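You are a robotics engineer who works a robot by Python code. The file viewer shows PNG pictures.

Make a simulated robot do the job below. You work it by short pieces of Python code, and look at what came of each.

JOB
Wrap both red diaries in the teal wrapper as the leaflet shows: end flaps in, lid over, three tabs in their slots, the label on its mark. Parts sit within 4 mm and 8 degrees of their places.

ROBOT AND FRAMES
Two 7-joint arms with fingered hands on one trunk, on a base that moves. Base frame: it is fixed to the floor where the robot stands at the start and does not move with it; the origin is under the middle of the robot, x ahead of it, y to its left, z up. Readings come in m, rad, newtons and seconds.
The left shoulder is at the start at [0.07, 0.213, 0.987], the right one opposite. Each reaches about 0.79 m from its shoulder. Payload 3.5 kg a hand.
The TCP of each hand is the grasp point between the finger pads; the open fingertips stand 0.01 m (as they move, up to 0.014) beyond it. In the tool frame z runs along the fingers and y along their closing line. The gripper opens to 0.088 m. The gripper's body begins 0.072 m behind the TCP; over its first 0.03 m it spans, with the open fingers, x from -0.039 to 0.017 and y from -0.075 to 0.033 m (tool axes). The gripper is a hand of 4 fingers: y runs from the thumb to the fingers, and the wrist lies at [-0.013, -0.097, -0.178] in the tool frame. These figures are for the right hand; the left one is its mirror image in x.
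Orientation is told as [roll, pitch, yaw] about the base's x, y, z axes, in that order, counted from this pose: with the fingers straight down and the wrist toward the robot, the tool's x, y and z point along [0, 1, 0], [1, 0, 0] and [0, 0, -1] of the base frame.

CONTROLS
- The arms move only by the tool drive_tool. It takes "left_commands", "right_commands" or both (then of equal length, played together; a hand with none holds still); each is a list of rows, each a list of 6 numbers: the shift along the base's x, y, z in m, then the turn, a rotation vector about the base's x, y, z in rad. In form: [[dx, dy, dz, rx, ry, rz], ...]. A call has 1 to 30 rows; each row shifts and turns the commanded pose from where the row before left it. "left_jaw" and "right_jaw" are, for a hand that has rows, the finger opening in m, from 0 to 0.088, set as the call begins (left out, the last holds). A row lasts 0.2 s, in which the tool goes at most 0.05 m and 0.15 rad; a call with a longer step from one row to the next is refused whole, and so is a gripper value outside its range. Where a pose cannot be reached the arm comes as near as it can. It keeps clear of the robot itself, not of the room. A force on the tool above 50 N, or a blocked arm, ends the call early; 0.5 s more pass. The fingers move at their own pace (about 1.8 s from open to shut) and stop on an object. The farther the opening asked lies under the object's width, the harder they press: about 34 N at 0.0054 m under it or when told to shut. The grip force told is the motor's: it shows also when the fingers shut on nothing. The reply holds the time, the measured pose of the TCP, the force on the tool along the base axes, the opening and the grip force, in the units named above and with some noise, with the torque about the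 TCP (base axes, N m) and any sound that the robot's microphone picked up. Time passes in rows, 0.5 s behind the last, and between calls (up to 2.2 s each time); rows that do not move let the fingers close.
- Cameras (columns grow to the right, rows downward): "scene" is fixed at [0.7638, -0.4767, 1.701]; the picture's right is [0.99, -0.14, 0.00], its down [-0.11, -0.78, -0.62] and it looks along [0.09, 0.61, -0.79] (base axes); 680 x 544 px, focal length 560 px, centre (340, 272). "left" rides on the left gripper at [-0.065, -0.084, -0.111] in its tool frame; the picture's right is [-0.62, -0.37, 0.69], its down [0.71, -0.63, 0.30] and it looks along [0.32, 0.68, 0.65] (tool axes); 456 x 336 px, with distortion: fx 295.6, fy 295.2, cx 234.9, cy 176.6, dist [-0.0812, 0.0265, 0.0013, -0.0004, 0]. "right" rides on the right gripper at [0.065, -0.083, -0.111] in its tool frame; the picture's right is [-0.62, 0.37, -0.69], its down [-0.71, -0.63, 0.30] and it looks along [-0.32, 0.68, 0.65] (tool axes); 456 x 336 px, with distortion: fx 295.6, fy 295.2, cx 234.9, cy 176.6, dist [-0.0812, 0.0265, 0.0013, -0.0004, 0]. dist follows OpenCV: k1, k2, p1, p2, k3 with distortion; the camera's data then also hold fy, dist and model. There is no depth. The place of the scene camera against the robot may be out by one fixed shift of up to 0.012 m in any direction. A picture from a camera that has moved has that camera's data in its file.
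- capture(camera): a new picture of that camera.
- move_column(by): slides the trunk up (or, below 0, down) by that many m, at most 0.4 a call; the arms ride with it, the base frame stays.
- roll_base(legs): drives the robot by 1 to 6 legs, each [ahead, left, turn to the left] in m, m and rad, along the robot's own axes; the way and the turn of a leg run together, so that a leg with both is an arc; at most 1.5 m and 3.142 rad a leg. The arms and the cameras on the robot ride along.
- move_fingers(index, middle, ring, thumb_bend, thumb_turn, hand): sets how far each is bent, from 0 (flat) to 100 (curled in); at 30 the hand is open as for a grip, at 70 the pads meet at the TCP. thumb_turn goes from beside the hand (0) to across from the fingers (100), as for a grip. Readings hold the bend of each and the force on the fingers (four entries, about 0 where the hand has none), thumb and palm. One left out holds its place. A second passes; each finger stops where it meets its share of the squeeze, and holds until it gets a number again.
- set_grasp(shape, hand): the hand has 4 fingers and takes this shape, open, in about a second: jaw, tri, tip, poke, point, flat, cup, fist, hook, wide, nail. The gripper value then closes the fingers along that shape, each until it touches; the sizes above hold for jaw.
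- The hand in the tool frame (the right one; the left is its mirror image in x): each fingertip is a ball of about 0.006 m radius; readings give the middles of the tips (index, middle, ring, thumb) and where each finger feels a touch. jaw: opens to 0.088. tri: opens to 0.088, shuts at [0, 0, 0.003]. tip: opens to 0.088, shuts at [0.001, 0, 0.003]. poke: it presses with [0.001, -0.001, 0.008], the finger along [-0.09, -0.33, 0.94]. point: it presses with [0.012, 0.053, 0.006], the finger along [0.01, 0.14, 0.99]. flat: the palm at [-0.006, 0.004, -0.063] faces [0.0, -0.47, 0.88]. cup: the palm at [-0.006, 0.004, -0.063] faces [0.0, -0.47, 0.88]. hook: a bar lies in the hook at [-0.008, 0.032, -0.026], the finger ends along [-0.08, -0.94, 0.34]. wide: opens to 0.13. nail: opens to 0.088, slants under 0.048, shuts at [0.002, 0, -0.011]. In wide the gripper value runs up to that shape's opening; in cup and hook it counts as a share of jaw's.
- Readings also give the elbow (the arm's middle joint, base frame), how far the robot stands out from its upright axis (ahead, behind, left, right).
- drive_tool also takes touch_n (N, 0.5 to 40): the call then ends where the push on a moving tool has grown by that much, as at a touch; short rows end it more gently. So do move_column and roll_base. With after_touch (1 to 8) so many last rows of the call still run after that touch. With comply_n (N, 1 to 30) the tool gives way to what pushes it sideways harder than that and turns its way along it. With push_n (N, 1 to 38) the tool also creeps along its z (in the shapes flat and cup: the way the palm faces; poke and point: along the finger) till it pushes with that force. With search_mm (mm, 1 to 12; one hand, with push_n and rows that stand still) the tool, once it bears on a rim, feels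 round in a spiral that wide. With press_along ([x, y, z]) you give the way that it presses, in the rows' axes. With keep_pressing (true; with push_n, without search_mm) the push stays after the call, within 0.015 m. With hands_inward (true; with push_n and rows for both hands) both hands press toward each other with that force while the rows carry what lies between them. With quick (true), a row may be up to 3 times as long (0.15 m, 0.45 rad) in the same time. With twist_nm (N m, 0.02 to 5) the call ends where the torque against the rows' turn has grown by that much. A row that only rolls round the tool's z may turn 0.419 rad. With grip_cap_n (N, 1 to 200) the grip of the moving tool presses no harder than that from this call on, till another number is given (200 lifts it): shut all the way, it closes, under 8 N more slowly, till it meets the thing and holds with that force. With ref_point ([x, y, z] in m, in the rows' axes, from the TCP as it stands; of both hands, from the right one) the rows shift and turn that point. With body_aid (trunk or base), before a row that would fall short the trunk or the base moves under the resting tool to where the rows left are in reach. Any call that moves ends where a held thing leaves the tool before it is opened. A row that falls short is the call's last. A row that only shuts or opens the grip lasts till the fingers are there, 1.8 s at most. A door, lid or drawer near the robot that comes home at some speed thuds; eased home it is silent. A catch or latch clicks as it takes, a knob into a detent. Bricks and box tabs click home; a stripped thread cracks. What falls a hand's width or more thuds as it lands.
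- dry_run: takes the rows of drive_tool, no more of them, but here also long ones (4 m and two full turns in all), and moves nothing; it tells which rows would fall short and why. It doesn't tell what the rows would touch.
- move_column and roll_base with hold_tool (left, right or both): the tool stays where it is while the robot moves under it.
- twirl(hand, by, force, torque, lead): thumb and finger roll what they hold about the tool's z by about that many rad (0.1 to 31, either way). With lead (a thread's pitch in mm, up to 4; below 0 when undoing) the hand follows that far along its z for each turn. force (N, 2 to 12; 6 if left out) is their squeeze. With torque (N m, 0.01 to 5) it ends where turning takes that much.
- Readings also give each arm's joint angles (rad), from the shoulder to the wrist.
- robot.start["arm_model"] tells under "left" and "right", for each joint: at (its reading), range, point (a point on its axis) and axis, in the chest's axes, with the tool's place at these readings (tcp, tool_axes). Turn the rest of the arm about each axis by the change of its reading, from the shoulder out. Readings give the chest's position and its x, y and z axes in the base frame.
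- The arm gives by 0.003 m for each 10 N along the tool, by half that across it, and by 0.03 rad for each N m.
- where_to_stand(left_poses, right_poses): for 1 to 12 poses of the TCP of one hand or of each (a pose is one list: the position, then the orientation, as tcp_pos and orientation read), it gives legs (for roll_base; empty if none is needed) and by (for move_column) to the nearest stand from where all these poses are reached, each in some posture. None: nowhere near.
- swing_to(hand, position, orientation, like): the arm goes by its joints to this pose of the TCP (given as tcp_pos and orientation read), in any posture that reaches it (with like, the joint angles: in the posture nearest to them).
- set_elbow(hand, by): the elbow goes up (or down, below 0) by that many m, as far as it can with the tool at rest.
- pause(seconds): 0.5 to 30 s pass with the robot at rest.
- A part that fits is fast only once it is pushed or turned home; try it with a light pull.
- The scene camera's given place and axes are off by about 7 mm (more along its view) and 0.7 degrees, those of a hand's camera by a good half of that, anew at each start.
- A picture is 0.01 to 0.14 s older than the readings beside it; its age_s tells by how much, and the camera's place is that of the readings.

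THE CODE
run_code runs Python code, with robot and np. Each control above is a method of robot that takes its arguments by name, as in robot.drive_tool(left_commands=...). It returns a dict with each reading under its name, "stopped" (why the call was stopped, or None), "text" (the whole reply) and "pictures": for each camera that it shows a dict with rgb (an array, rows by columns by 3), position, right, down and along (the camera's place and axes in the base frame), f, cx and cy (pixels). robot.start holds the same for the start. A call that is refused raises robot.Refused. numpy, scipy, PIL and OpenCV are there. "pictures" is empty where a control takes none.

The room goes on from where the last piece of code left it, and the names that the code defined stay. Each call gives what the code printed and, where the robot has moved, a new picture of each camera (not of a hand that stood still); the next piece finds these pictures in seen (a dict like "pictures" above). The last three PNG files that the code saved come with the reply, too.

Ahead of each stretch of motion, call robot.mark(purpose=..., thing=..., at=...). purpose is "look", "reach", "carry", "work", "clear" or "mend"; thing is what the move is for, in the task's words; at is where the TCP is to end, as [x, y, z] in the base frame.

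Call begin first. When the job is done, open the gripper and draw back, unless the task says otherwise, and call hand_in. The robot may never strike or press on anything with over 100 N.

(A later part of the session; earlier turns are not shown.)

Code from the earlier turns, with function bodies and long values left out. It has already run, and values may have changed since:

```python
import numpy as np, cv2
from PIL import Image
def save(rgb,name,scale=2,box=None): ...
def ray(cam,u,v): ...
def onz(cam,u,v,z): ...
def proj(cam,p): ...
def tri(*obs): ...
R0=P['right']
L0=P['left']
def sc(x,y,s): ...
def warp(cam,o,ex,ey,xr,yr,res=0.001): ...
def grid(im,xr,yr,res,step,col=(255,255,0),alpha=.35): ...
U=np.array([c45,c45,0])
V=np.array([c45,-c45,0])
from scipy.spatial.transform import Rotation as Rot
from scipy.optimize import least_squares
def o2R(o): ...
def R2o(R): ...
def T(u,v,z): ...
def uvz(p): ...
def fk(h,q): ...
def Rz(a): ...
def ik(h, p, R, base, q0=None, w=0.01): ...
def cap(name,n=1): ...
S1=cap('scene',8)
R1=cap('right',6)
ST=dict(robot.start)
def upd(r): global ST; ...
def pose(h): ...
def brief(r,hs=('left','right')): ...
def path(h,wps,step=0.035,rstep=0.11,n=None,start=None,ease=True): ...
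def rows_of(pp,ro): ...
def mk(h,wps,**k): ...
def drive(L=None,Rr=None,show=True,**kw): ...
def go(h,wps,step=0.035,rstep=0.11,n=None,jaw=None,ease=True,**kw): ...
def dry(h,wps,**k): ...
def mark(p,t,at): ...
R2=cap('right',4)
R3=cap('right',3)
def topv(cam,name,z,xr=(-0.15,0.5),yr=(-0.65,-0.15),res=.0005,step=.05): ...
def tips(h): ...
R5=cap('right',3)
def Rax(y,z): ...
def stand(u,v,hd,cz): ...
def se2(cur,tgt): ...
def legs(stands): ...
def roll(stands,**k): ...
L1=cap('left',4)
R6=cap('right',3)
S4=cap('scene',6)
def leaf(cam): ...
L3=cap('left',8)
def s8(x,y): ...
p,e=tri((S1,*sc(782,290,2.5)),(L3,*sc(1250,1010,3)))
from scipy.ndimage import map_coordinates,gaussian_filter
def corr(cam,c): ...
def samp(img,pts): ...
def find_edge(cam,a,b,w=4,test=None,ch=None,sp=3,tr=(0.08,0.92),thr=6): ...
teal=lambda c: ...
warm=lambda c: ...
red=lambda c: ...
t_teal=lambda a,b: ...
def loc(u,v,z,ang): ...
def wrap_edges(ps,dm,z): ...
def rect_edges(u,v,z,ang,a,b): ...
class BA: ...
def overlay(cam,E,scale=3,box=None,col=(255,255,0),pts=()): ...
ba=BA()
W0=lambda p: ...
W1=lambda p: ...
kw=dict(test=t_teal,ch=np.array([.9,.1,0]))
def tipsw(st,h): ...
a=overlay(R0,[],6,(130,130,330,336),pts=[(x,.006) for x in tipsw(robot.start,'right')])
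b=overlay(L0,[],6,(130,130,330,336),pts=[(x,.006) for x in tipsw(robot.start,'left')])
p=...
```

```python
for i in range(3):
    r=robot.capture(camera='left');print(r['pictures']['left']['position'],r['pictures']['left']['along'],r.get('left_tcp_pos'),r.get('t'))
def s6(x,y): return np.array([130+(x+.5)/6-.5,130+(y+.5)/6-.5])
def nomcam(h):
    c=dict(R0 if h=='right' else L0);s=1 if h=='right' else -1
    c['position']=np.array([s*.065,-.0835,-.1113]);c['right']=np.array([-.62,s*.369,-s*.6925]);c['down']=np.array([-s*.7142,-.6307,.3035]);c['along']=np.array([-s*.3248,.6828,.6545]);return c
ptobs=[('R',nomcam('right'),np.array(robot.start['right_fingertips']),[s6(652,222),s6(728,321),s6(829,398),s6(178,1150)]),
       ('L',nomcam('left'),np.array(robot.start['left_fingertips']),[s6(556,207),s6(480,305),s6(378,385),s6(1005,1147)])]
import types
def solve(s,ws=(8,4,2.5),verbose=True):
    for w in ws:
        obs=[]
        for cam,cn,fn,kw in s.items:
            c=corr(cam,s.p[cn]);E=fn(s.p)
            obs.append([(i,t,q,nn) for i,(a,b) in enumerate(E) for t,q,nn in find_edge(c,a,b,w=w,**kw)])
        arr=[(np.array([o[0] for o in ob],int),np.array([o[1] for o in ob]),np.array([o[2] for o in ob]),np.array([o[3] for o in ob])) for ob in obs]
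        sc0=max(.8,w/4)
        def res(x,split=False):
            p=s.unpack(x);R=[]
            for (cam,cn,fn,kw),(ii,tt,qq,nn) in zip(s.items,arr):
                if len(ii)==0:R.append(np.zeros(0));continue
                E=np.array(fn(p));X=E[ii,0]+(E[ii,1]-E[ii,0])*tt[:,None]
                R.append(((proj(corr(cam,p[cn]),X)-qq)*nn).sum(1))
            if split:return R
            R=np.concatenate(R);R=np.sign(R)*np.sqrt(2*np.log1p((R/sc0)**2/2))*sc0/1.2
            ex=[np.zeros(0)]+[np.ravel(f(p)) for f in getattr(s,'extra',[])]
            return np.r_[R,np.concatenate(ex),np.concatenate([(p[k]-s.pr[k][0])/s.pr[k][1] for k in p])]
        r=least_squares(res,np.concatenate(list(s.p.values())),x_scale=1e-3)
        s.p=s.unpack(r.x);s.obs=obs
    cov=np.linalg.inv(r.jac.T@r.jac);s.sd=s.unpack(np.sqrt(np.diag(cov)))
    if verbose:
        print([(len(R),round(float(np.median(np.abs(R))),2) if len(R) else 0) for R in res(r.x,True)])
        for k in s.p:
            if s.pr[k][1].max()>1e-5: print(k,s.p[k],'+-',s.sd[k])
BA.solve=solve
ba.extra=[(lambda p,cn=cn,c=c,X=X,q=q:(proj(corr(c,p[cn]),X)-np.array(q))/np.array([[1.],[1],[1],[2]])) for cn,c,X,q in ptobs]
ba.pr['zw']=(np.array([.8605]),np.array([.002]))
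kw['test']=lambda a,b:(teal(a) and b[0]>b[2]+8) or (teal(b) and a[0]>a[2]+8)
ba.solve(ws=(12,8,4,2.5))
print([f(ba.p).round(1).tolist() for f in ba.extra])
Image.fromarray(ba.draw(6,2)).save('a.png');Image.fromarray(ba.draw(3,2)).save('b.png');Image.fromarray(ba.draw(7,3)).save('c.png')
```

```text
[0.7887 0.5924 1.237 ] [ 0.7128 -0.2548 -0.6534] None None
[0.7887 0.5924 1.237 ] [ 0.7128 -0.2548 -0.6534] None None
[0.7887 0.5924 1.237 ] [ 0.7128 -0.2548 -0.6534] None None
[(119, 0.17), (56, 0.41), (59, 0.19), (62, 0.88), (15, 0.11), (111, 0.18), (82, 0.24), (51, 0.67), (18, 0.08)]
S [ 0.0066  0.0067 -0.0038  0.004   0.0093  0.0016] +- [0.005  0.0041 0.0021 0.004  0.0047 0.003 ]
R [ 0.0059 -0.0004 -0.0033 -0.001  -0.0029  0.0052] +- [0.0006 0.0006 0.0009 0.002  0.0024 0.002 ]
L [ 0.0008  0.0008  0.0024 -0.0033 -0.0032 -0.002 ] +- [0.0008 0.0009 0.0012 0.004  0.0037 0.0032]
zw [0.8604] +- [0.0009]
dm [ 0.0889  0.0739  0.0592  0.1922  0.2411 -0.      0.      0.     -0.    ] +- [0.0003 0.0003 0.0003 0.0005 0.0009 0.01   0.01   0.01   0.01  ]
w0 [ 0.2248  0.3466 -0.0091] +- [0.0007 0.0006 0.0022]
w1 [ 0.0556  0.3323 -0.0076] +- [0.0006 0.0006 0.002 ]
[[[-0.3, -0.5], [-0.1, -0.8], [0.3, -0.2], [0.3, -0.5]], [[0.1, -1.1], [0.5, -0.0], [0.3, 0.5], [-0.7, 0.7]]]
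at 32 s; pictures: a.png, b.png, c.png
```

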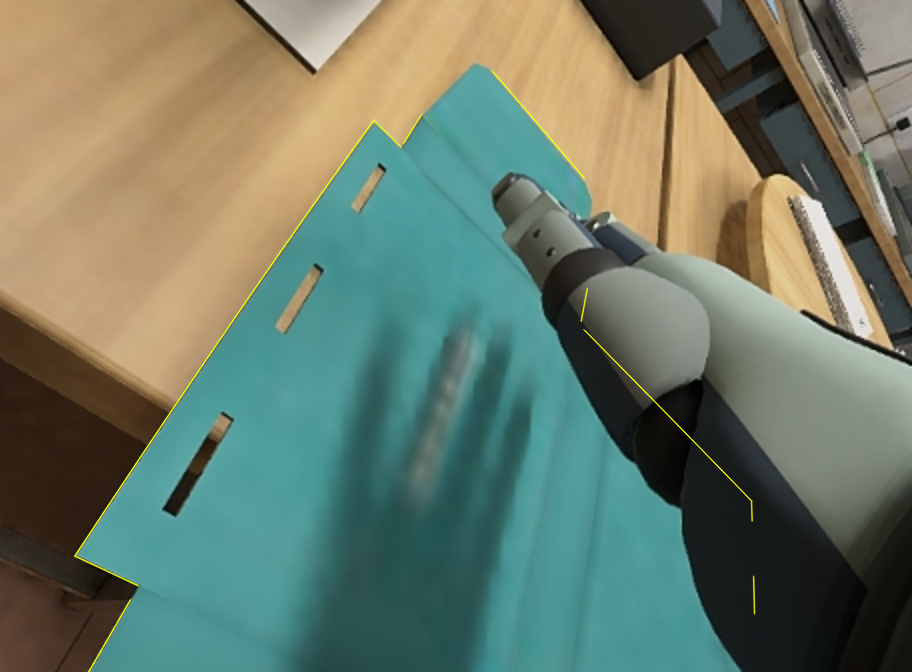

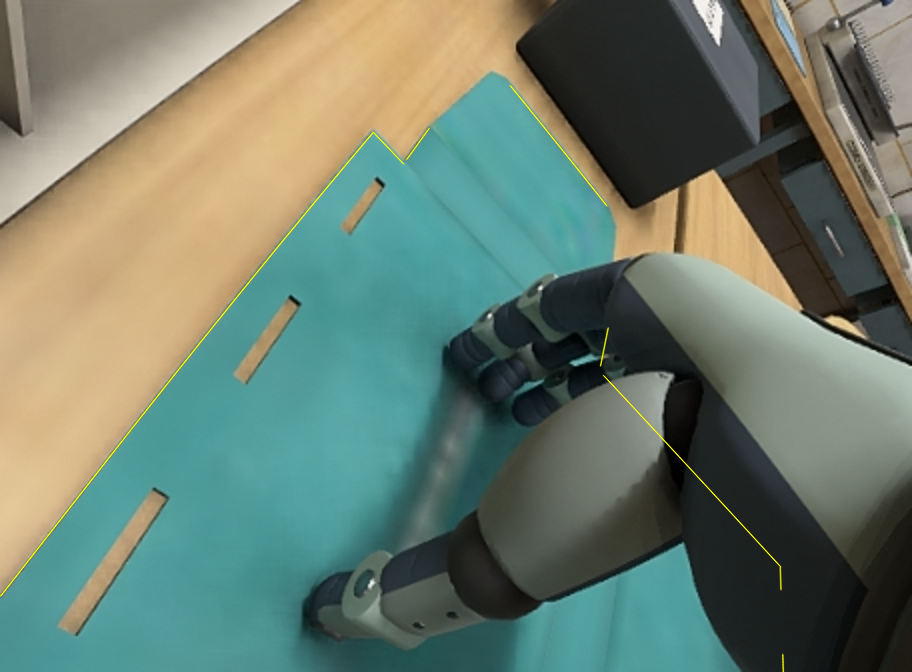

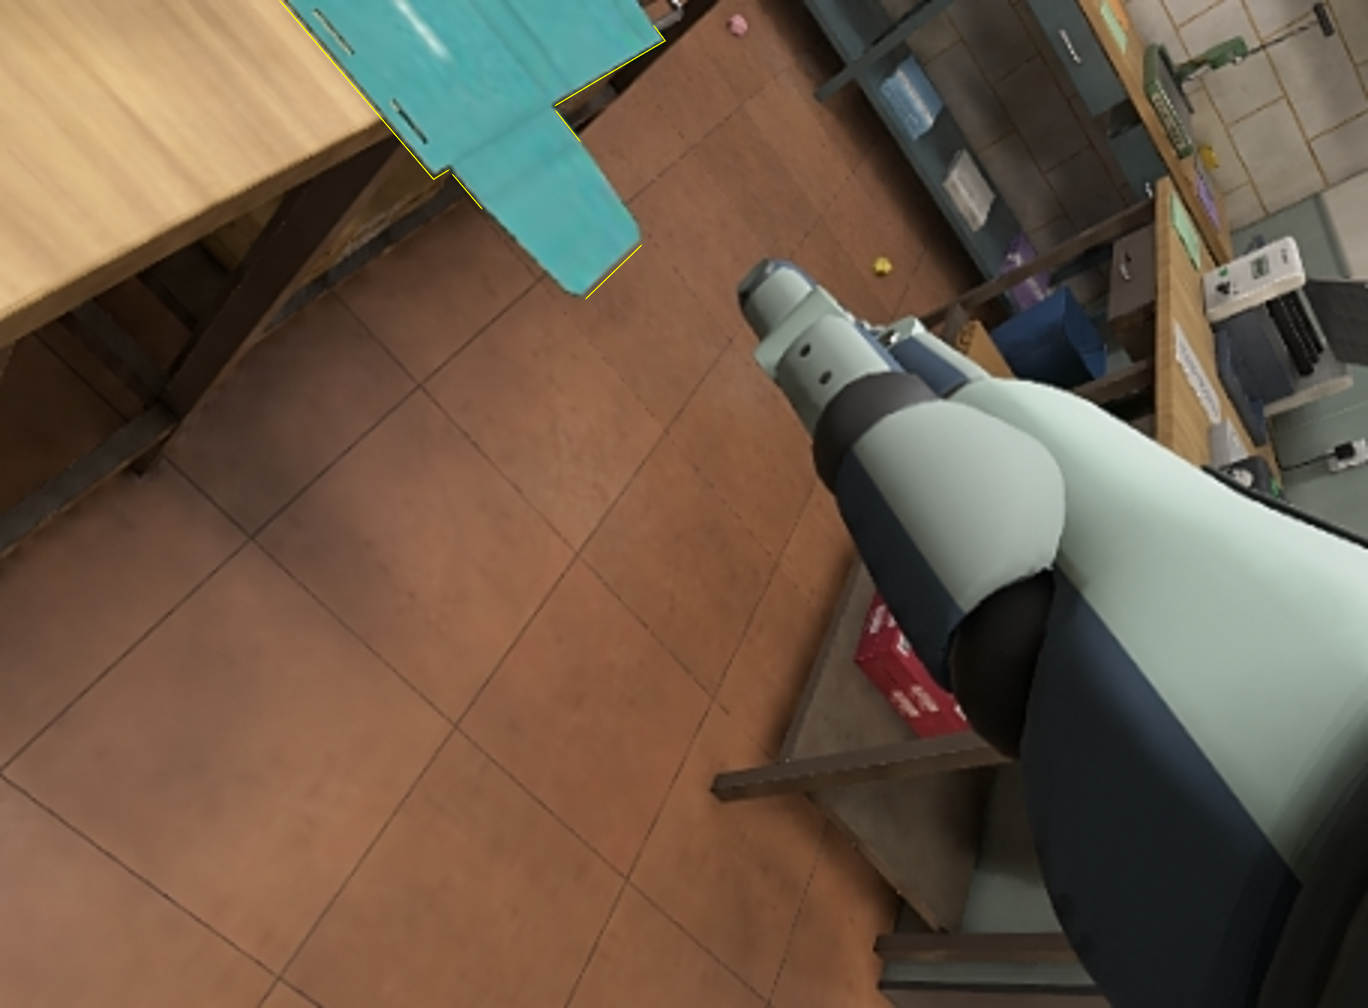

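```python
Sc=corr(S4,ba.p['S']);Lc=corr(L3,ba.p['L'])
def l7(x,y): return (296+(x+.5)/7-.5,30+(y+.5)/7-.5)
for nm,a,b in [('top far-back',(906,377),(92,594)),('top far-front',(362,143),(660,1046)),('top far-front2',(398,126),(660,1046)),('low far-back',(903,402),(84,679)),('low far-front',(398,126),(600,1181)),('title',(783,378),(205,580)),('title',(462,229),(540,834)),('title',(418,272),(620,745)),('title',(745,427),(272,506))]:
    p,e=tri((Sc,*s8(*a)),(Lc,*l7(*b)));print(nm,uvz(p),e)
for z in (0.875,0.885,0.895):
    print(z,[uvz(onz(Lc,*l7(*b),z)).round(4) for b in [(92,594),(660,1046),(443,169),(1084,464)]],[uvz(onz(Lc,*l7(*b),z-.013)).round(4) for b in [(84,679),(600,1181),(1115,695)]])
xr=(0.52,0.8);yr=(-0.36,-0.1)
Image.fromarray(np.hstack([topv(Sc,None,0.886,xr,yr,.0004,.02),topv(Lc,None,0.886,xr,yr,.0004,.02)])).save('a.png')
```

```text
top far-back [0.7171 0.3213 0.8867] [0.004258107632680408, 0.004258107632680354]
top far-front [0.7074 0.1509 0.8889] [0.0025272485287330193, 0.0025272485287328853]
top far-front2 [0.7115 0.1539 0.8911] [0.008002308273510974, 0.00800230827351075]
low far-back [0.7299 0.3181 0.8694] [0.00036497189466022233, 0.0003649718946599291]
low far-front [0.7308 0.146  0.8768] [0.0026304290811122568, 0.0026304290811120555]
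title [0.6981 0.2964 0.8881] [0.0026117787913798995, 0.0026117787913801068]
title [0.694  0.1948 0.8899] [0.002430691434965334, 0.0024306914349652817]
title [0.6734 0.1957 0.89  ] [0.0018906542119020596, 0.0018906542119021845]
title [0.6778 0.2978 0.8866] [0.0026891205724721957, 0.0026891205724720968]
0.875 [array([0.7142, 0.3285, 0.875 ]), array([0.7056, 0.1555, 0.875 ]), array([0.5976, 0.3345, 0.875 ]), array([0.5904, 0.1786, 0.875 ])] [array([0.7301, 0.3245, 0.862 ]), array([0.7298, 0.1506, 0.862 ]), array([0.6155, 0.1519, 0.862 ])]
0.885 [array([0.7139, 0.319 , 0.885 ]), array([0.7056, 0.1508, 0.885 ]), array([0.6006, 0.3248, 0.885 ]), array([0.5936, 0.1733, 0.885 ])] [array([0.7294, 0.3154, 0.872 ]), array([0.7291, 0.1463, 0.872 ]), array([0.6179, 0.1474, 0.872 ])]
0.895 [array([0.7137, 0.3095, 0.895 ]), array([0.7055, 0.1462, 0.895 ]), array([0.6036, 0.3151, 0.895 ]), array([0.5968, 0.168 , 0.895 ])] [array([0.7287, 0.3064, 0.882 ]), array([0.7284, 0.1419, 0.882 ]), array([0.6203, 0.143 , 0.882 ])]
at 32 s; pictures: a.png
```

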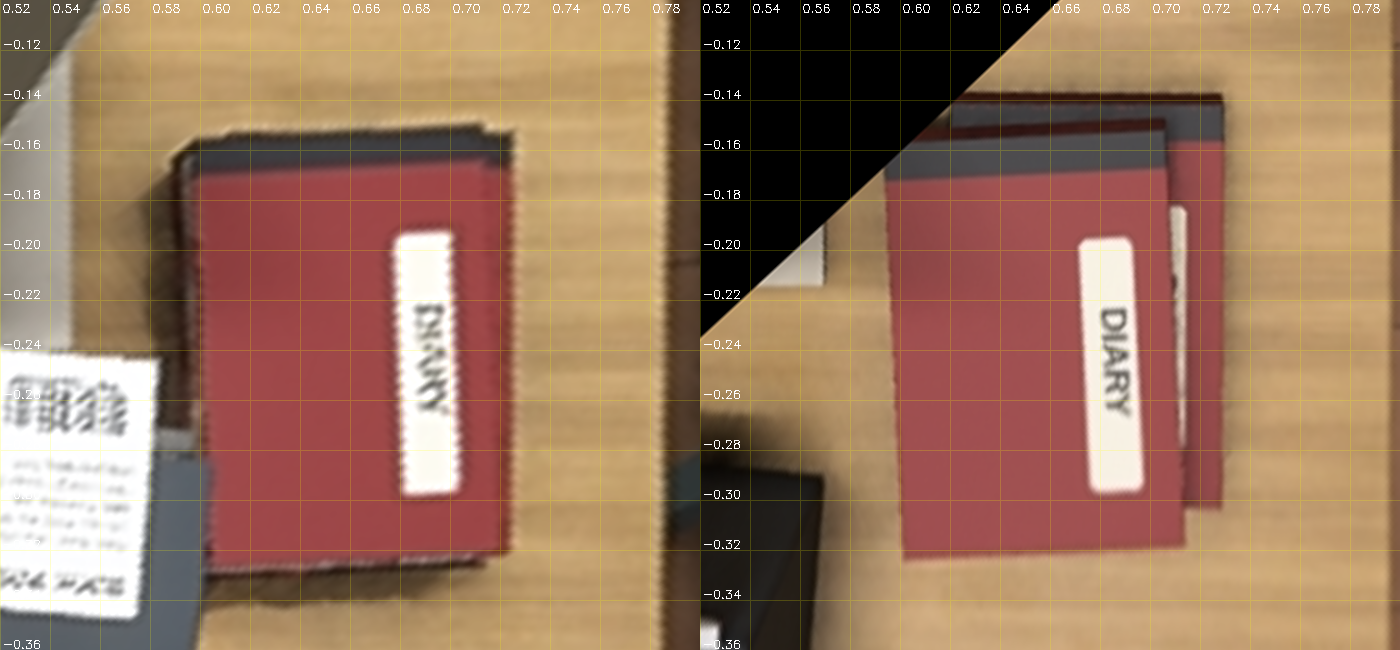

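```python
mark('reach','red diaries',T(0.653,0.234,0.876))
r=upd(robot.set_grasp(shape='wide',hand='left'))
def Ryaw(deg,pitch=0,roll=0): return o2R([roll,pitch,np.radians(deg)])
Rg=Ryaw(-135+2.8)
r=go('left',[(T(0.70,0.20,1.02),Ryaw(-105)),(T(0.655,0.234,0.935),Rg)],jaw=0.13)
print(ST['left_fingertips'],ST['left_bend'],ST['chest position'])
L4=cap('left',4);S5=cap('scene',4)
save(L4['rgb'],'a.png',3);save(S5['rgb'],'b.png',6,(270,60,460,260))
```

```text
t 36.8 stopped: None
  left uvz [0.655  0.2334 0.9371] ori [0.003, -0.004, -2.309] F [1.0, 1.0, 0.2] T [-0.02, 0.0, -0.05] w 0.1299 gf 0.1 ff [0.0, 0.0, 0.1, 0.0, 0.0, 0.0] q [2.046, 0.33, 0.824, 1.155, 0.368, -0.934, -1.7]
  > left joints allow a turn about the tool's z of: [0.698, -2.618]
[[-0.0057, 0.0712, -0.0118], [0.0089, 0.0712, -0.0105], [0.0228, 0.0702, -0.0144], [0.0, -0.0714, -0.0129]] [13.0, 15.0, 12.0, 0.0, 100.0] [0.4628, 0.7417, 1.0859]
at 37 s; pictures: scene, left, a.png, b.png
```

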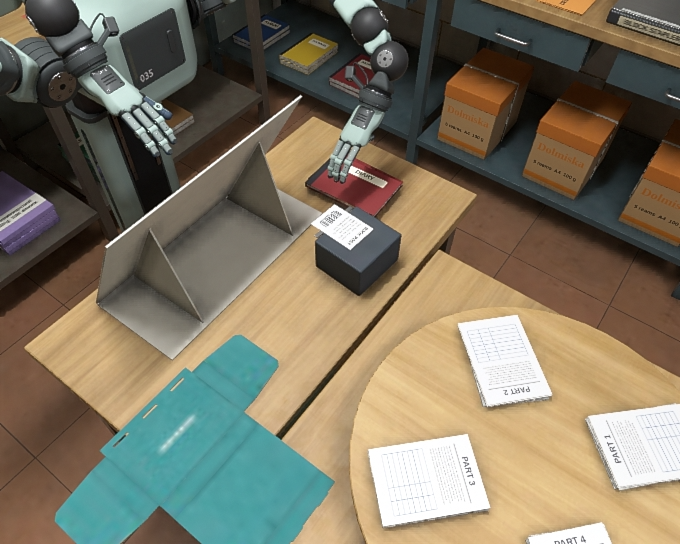

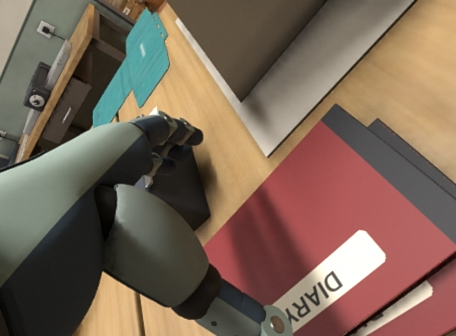

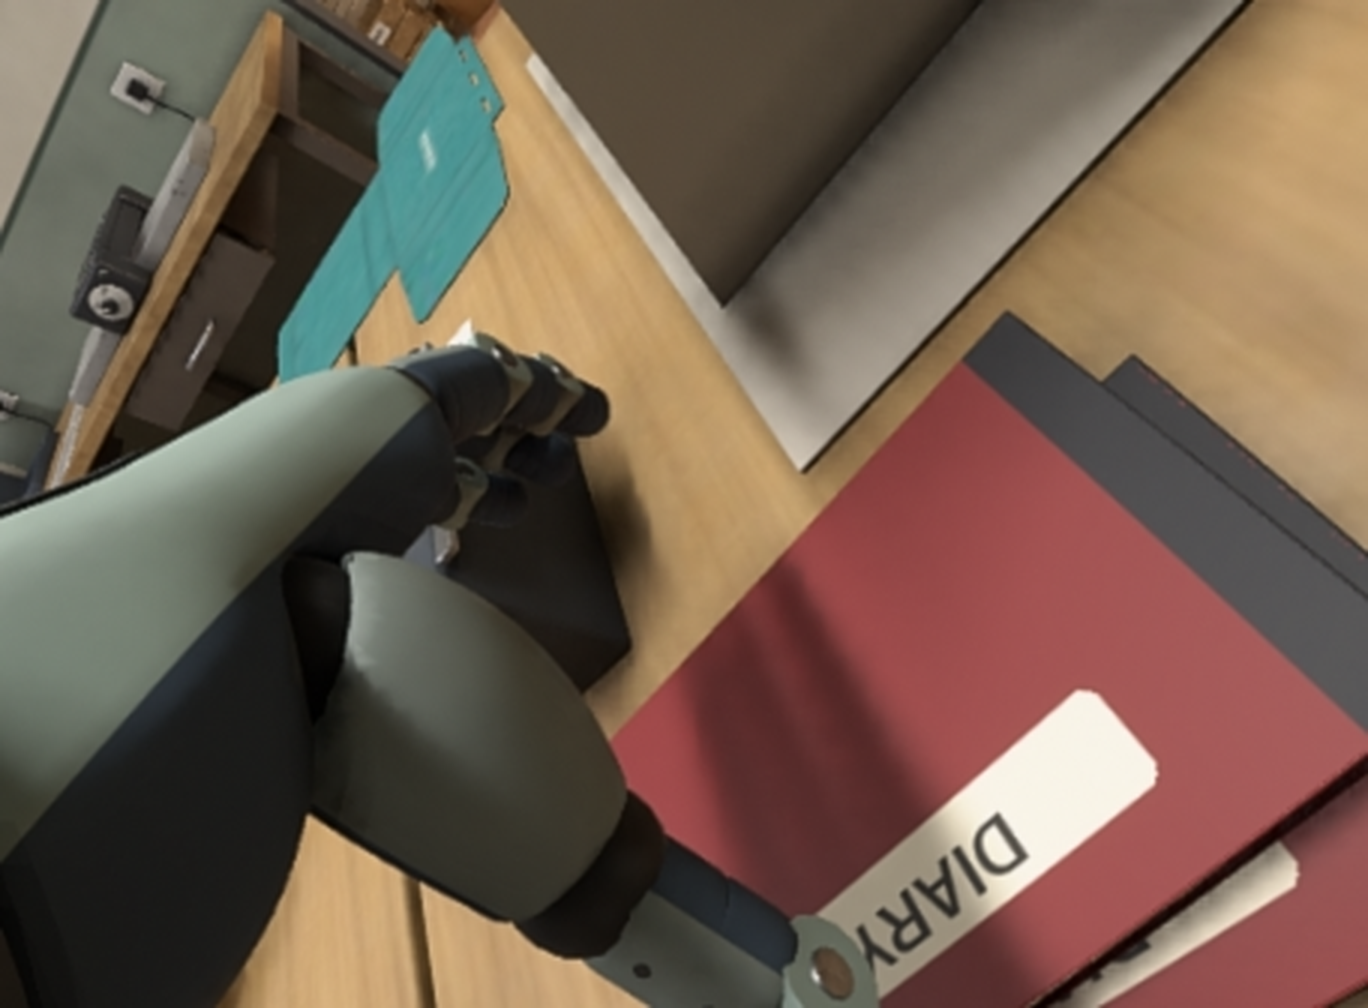

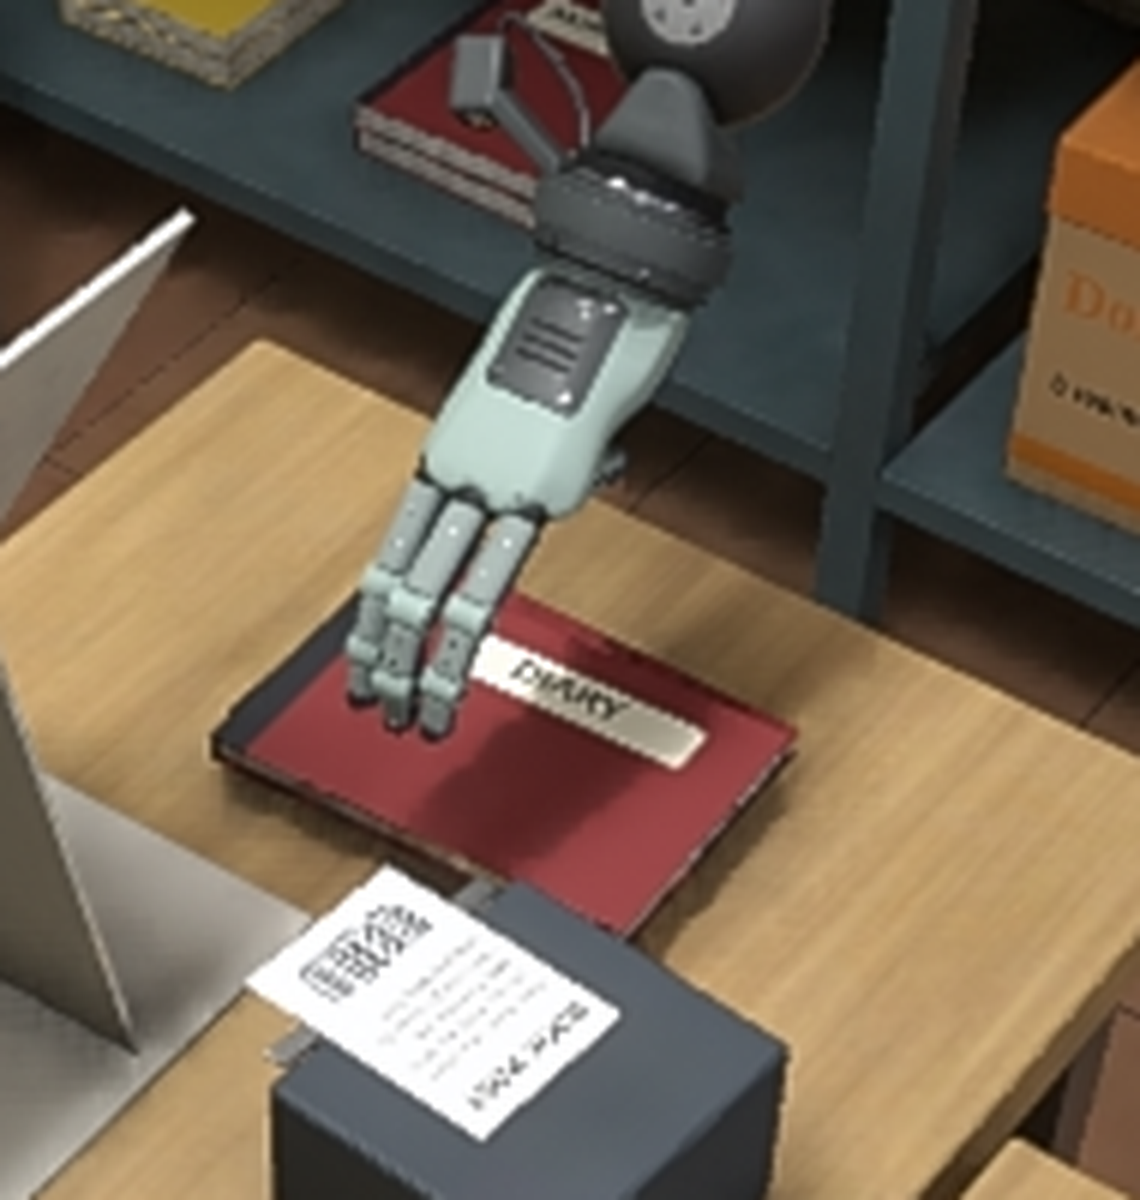

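```python
# diary frame: long axis = e2 (V at ang 0), spine at -e2
ba.add('dd',[.0565,.084,.0165,.0195,.039,-.043,.0595],[.003]*7)  # half w, half l, strip, title a0,a1,b0,b1
ba.add('dz',[.885,.872],[.004,.004]);ba.add('d1',[.653,.237,.049]);ba.add('d0',[.673,.231,0.])
def diary(ps,z,dd,sel):
    f=loc(ps[0],ps[1],z,ps[2]);a,b,s,a0,a1,b0,b1=dd
    E=dict(spine=(f(-a,-b),f(a,-b)),top=(f(a,-b),f(a,b)),fore=(f(-a,b),f(a,b)),bot=(f(-a,-b),f(-a,b)),strip=(f(-a,-b+s),f(a,-b+s)),
      t0=(f(a0,b0),f(a0,b1)),t1=(f(a1,b0),f(a1,b1)),t2=(f(a0+.003,b0),f(a1-.003,b0)),t3=(f(a0+.003,b1),f(a1-.003,b1)),
      botS=(f(-a,-b),f(-a,-b+.012)),stripE=(f(a-.015,-b+s),f(a,-b+s)),foreE=(f(a-.012,b),f(a,b)),t1S=(f(a1,b0+.003),f(a1,b0+.04)))
    return [E[k] for k in sel.split()]
D1=lambda sel:(lambda p:diary(p['d1'],p['dz'][0],p['dd'],sel));D0=lambda sel:(lambda p:diary(p['d0'],p['dz'][1],p['dd'],sel))
k0=dict()
n0=len(ba.items)
ba.items+=[(L4,'L',W1,kw),(L3,'L',D1('top fore bot strip t0 t1 t2 t3'),k0),(L3,'L',D0('top foreE stripE t1S'),k0),(L4,'L',D1('spine bot strip t0 t1 t2'),k0),(L4,'L',D0('spine botS t1S'),k0),(S4,'S',D1('t0 t1 t2 t3 strip'),k0),(S4,'S',D0('top'),k0)]
ba.solve(ws=(7,5,3,2))
Image.fromarray(ba.draw([n0+1,n0+2],6,(296,30,456,215))).save('a.png');Image.fromarray(ba.draw([n0,n0+3,n0+4],3)).save('b.png');Image.fromarray(ba.draw([n0+5,n0+6],8,(290,135,440,235))).save('c.png')
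```

```text
[(119, 0.21), (56, 0.52), (59, 0.33), (57, 1.28), (15, 0.17), (109, 0.21), (82, 0.26), (53, 0.48), (18, 0.05), (81, 0.27), (143, 0.12), (38, 0.16), (120, 0.15), (41, 0.07), (49, 0.26), (23, 0.11)]
S [ 0.009  -0.0043 -0.0002 -0.0084  0.0058  0.0015] +- [0.0046 0.0034 0.0014 0.0031 0.0041 0.0028]
R [ 0.0055 -0.0004 -0.003  -0.0014 -0.0024  0.006 ] +- [0.0006 0.0005 0.0008 0.0018 0.0025 0.0019]
L [ 0.0007  0.0005  0.0003 -0.0031 -0.003  -0.002 ] +- [0.0004 0.0005 0.0006 0.0018 0.0011 0.0013]
zw [0.8609] +- [0.0006]
dm [ 0.0888  0.0734  0.0589  0.1915  0.2409  0.     -0.      0.      0.    ] +- [0.0002 0.0003 0.0003 0.0004 0.0008 0.01   0.01   0.01   0.01  ]
w0 [ 0.2237  0.3468 -0.0057] +- [0.0005 0.0005 0.0021]
w1 [ 0.0553  0.3317 -0.0081] +- [0.0005 0.0005 0.0018]
dd [ 0.0571  0.0838  0.0146  0.0193  0.0406 -0.0424  0.0602] +- [0.0003 0.0004 0.0002 0.0003 0.0003 0.0004 0.0011]
dz [0.8851 0.8732] +- [0.0007 0.0009]
d1 [0.6527 0.239  0.0472] +- [0.0004 0.0005 0.0028]
d0 [ 0.6724  0.2307 -0.0065] +- [0.0003 0.0005 0.0045]
at 37 s; pictures: a.png, b.png, c.png
```

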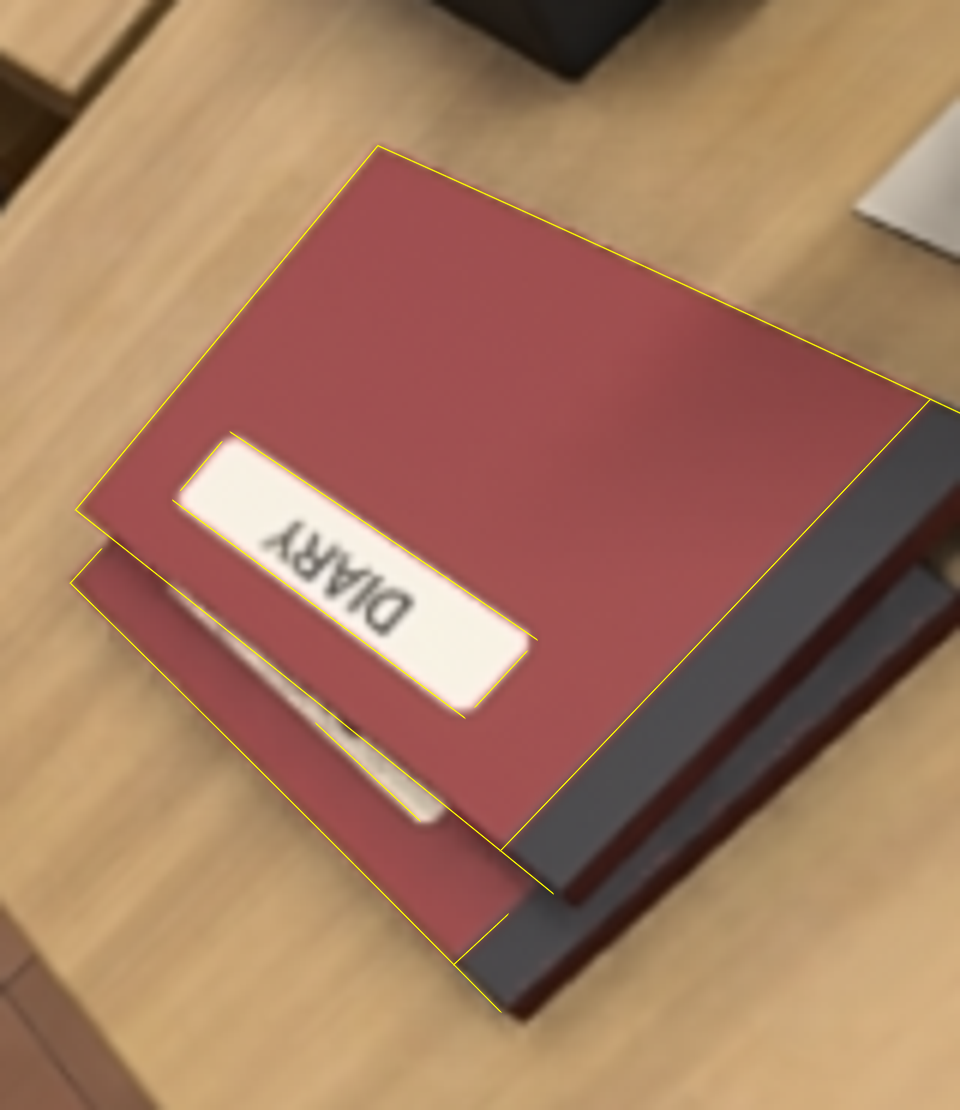

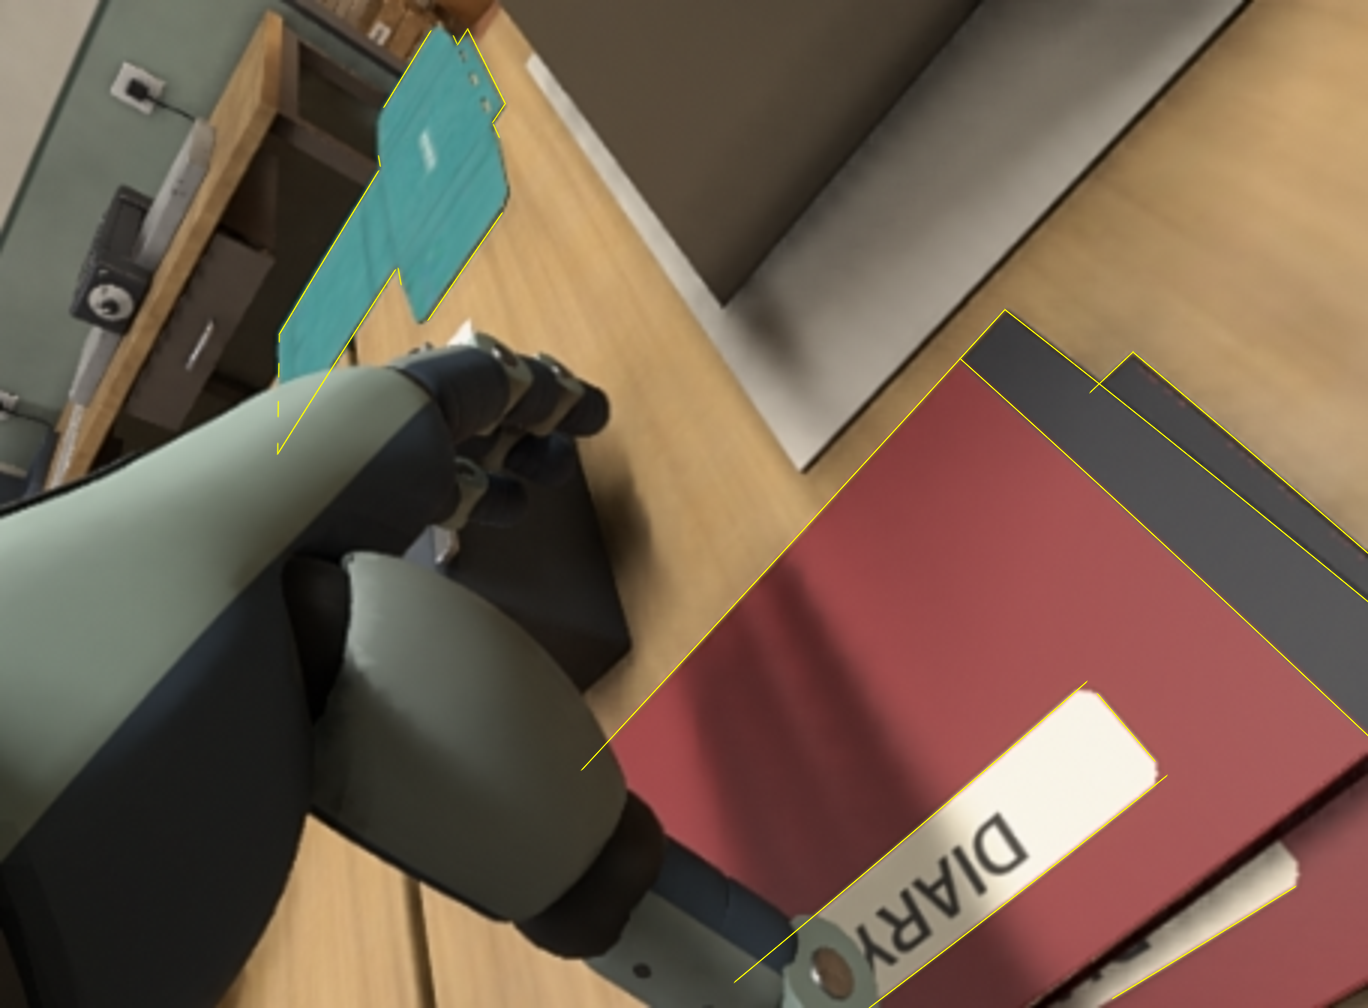

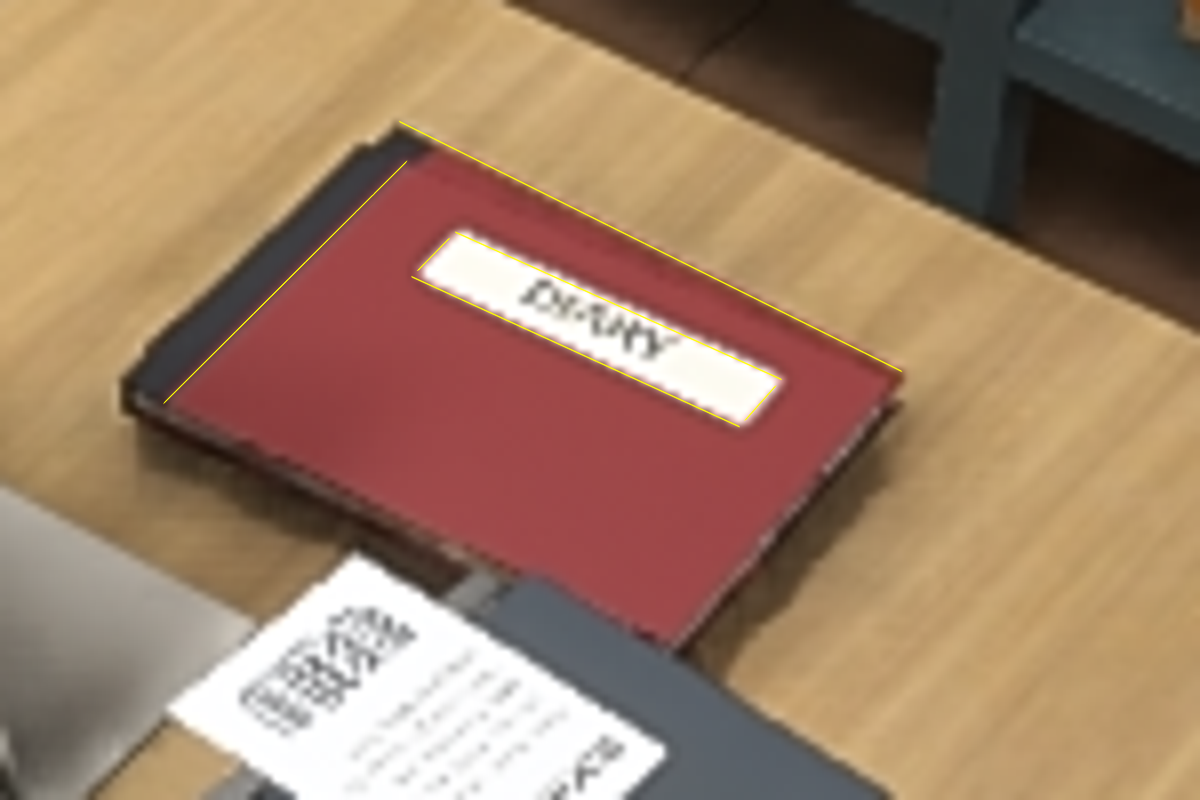

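```python
d1=ba.p['d1'].copy();d0=ba.p['d0'].copy()
Rg=Ryaw(-135+np.degrees(d1[2]))
mark('reach','red diaries',T(d1[0],d1[1]-.003,0.8745))
r=go('left',[(T(d1[0],d1[1]-.003,0.895),Rg)],step=0.02,show=False)
r=go('left',[(T(d1[0],d1[1]-.003,0.8745),Rg)],step=0.005,ease=False,touch_n=3)
r=drive([[0.]*6]*3,None,left_jaw=0.10,grip_cap_n=8)
print(ST['left_fingertips'],ST['left_bend'],uvz(tips('left')))
L5=cap('left',3);save(L5['rgb'],'a.png',3)
```

```text
t 39.3 stopped: None
  left uvz [0.6522 0.2336 0.8746] ori [0.003, -0.003, -2.309] F [-0.3, 0.2, 0.3] T [0.03, -0.02, -0.02] w 0.1299 gf 0.2 ff [0.0, 0.0, 0.0, 0.1, 0.0, 0.1] q [1.93, 0.321, 0.798, 1.155, 0.3, -0.843, -1.723]
  > left joints allow a turn about the tool's z of: [0.698, -2.618]
t 40.8 stopped: None
  left uvz [0.6517 0.233  0.8744] ori [0.003, -0.002, -2.309] F [-0.7, 0.2, 1.7] T [-0.04, -0.05, -0.02] w 0.1148 gf 7.8 ff [3.9, 1.6, 1.1, 0.0, 5.9, 0.0] q [1.93, 0.319, 0.798, 1.15, 0.3, -0.846, -1.721]
  > left joints allow a turn about the tool's z of: [0.698, -2.618]
[[-0.0054, 0.0627, -0.0056], [0.0092, 0.0616, -0.0046], [0.0238, 0.0624, -0.0069], [-0.0013, -0.0638, -0.0072]] [21.0, 22.0, 20.0, 0.0, 100.0] [[0.5889 0.2305 0.8801]
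 [0.5907 0.2451 0.8792]
 [0.5905 0.2597 0.8815]
 [0.7154 0.2287 0.8815]]
at 41 s; pictures: scene, left, a.png
```

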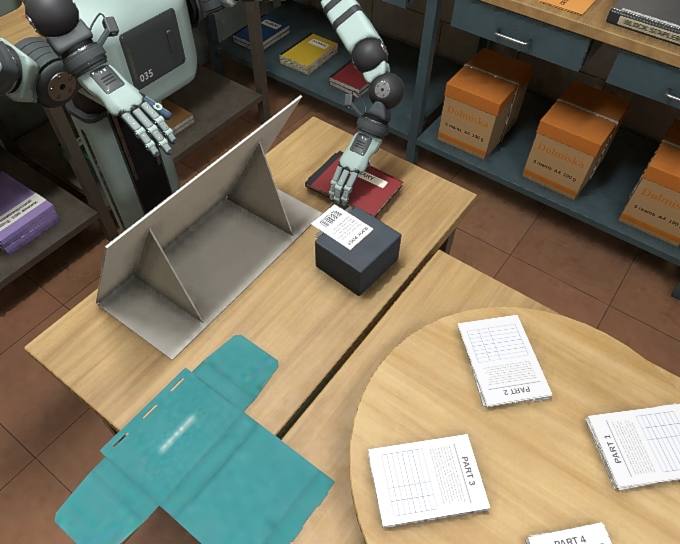

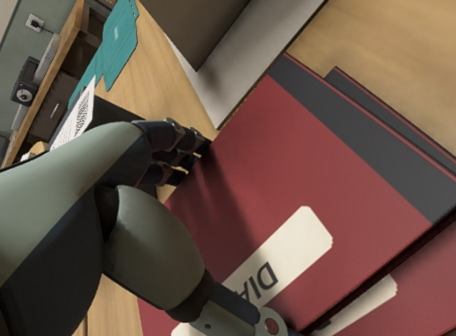

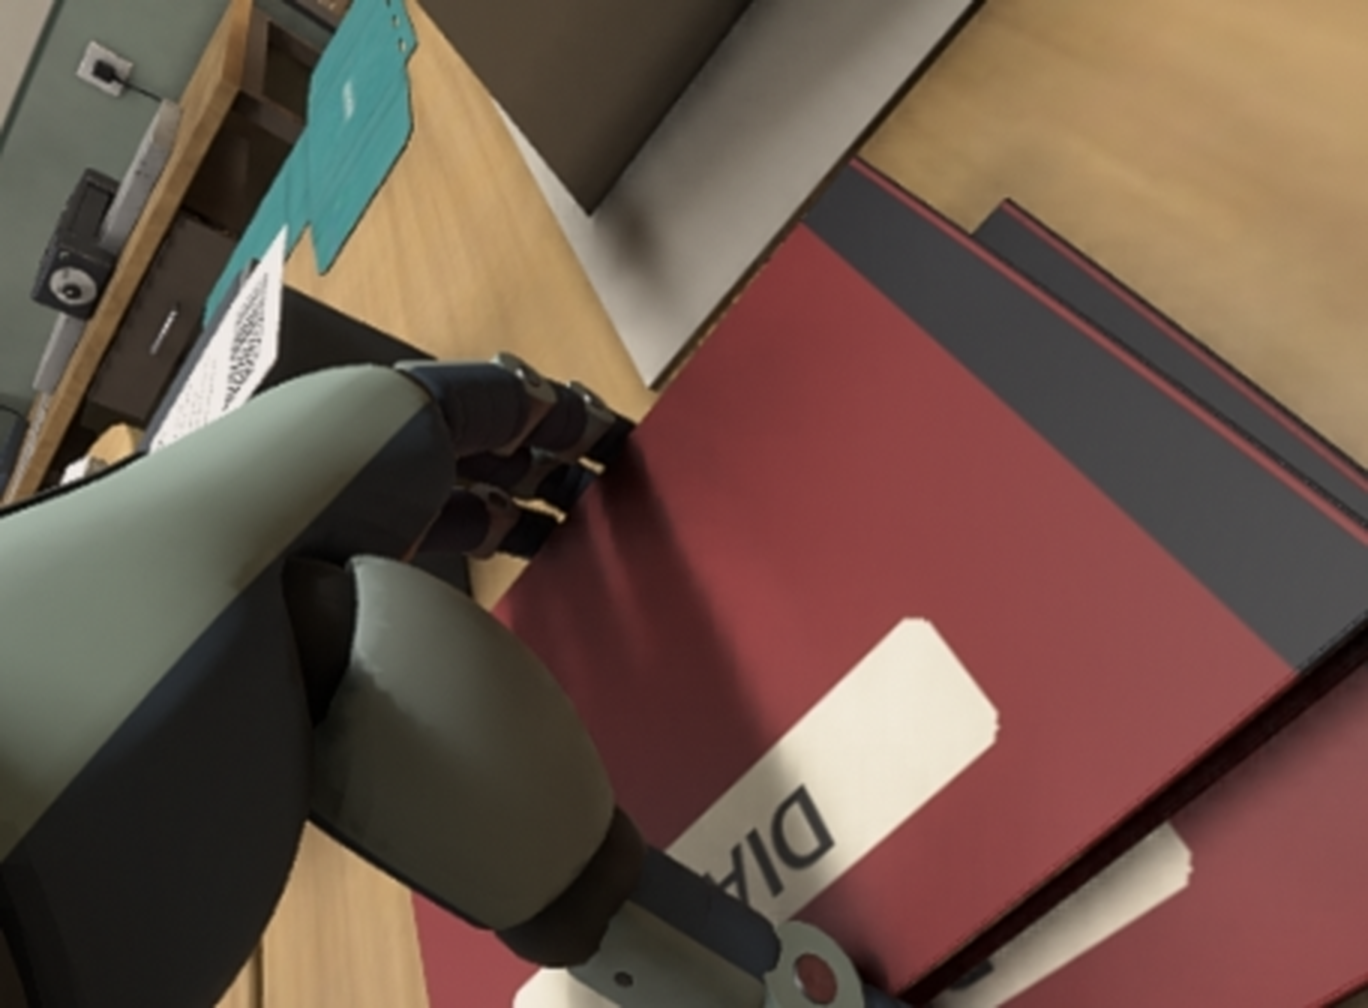

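```python
CAL={k:v.copy() for k,v in ba.p.items()}
def quick(items,free,ws=(8,5,3,2),verbose=True,extra=None):
    b=BA()
    for k in('S','R','L'): b.add(k,CAL[k],[1e-6]*6)
    for k,(v,s) in free.items(): b.add(k,v,s)
    b.items=[(c,n,(lambda p,f=f:f({**CAL,**p})),k) for c,n,f,k in items]
    if extra:b.extra=extra
    b.solve(ws=ws,verbose=verbose);return b
b=quick([(L5,'L',D1('bot strip t0 t1 t2'),k0),(L5,'L',D0('spine botS t1S'),k0)],dict(d1=(d1,[.01,.01,.05]),d0=(d0,[.01,.01,.05])))
Image.fromarray(b.draw([0,1],3)).save('a.png')
n1,n0_=b.p['d1'],b.p['d0']
```

```text
[(81, 0.16), (40, 0.03)]
d1 [0.6538 0.2377 0.0465] +- [0.0001 0.0001 0.0027]
d0 [ 0.6738  0.2291 -0.0042] +- [0.0002 0.0001 0.0044]
at 41 s; pictures: a.png
```

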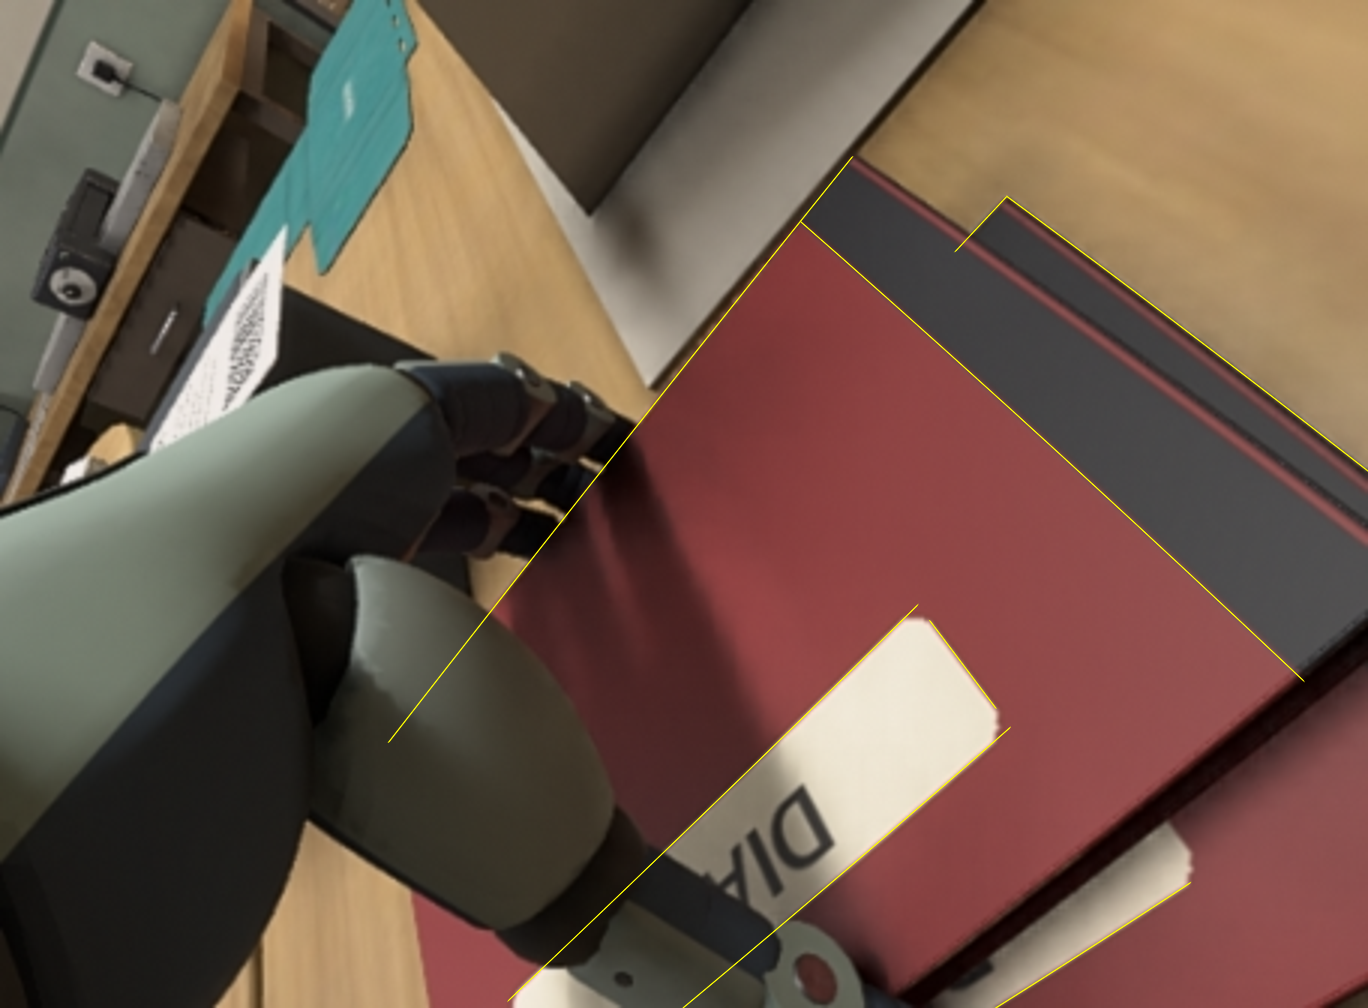

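```python
dv=(n0_[0]-n1[0]+0.0002)*U+(n0_[1]-n1[1]+0.0003)*V;da=n0_[2]-n1[2]
p,R=pose('left');mark('carry','top red diary',p+dv)
rows=[[0,0,0.004,0,0,0]]+[list(dv*k)+[0,0,da*k] for k in(.25,.5,.25)]+[[0,0,-0.002,0,0,0]]*2
r=drive(rows,None)
L6=cap('left',3);save(L6['rgb'],'a.png',3)
S6=cap('scene',3);save(S6['rgb'],'b.png',8,(290,125,440,235))
```

```text
t 42.3 stopped: None
  left uvz [0.6719 0.2254 0.8764] ori [-0.002, 0.0, -2.357] F [-0.2, -0.5, 1.6] T [0.11, -0.1, 0.0] w 0.1121 gf 8.1 ff [5.4, 3.1, 1.2, 0.0, 9.5, 0.0] q [1.955, 0.356, 0.759, 1.176, 0.284, -0.894, -1.772]
  > left joints allow a turn about the tool's z of: [0.698, -2.793]
at 42 s; pictures: scene, left, a.png, b.png
```

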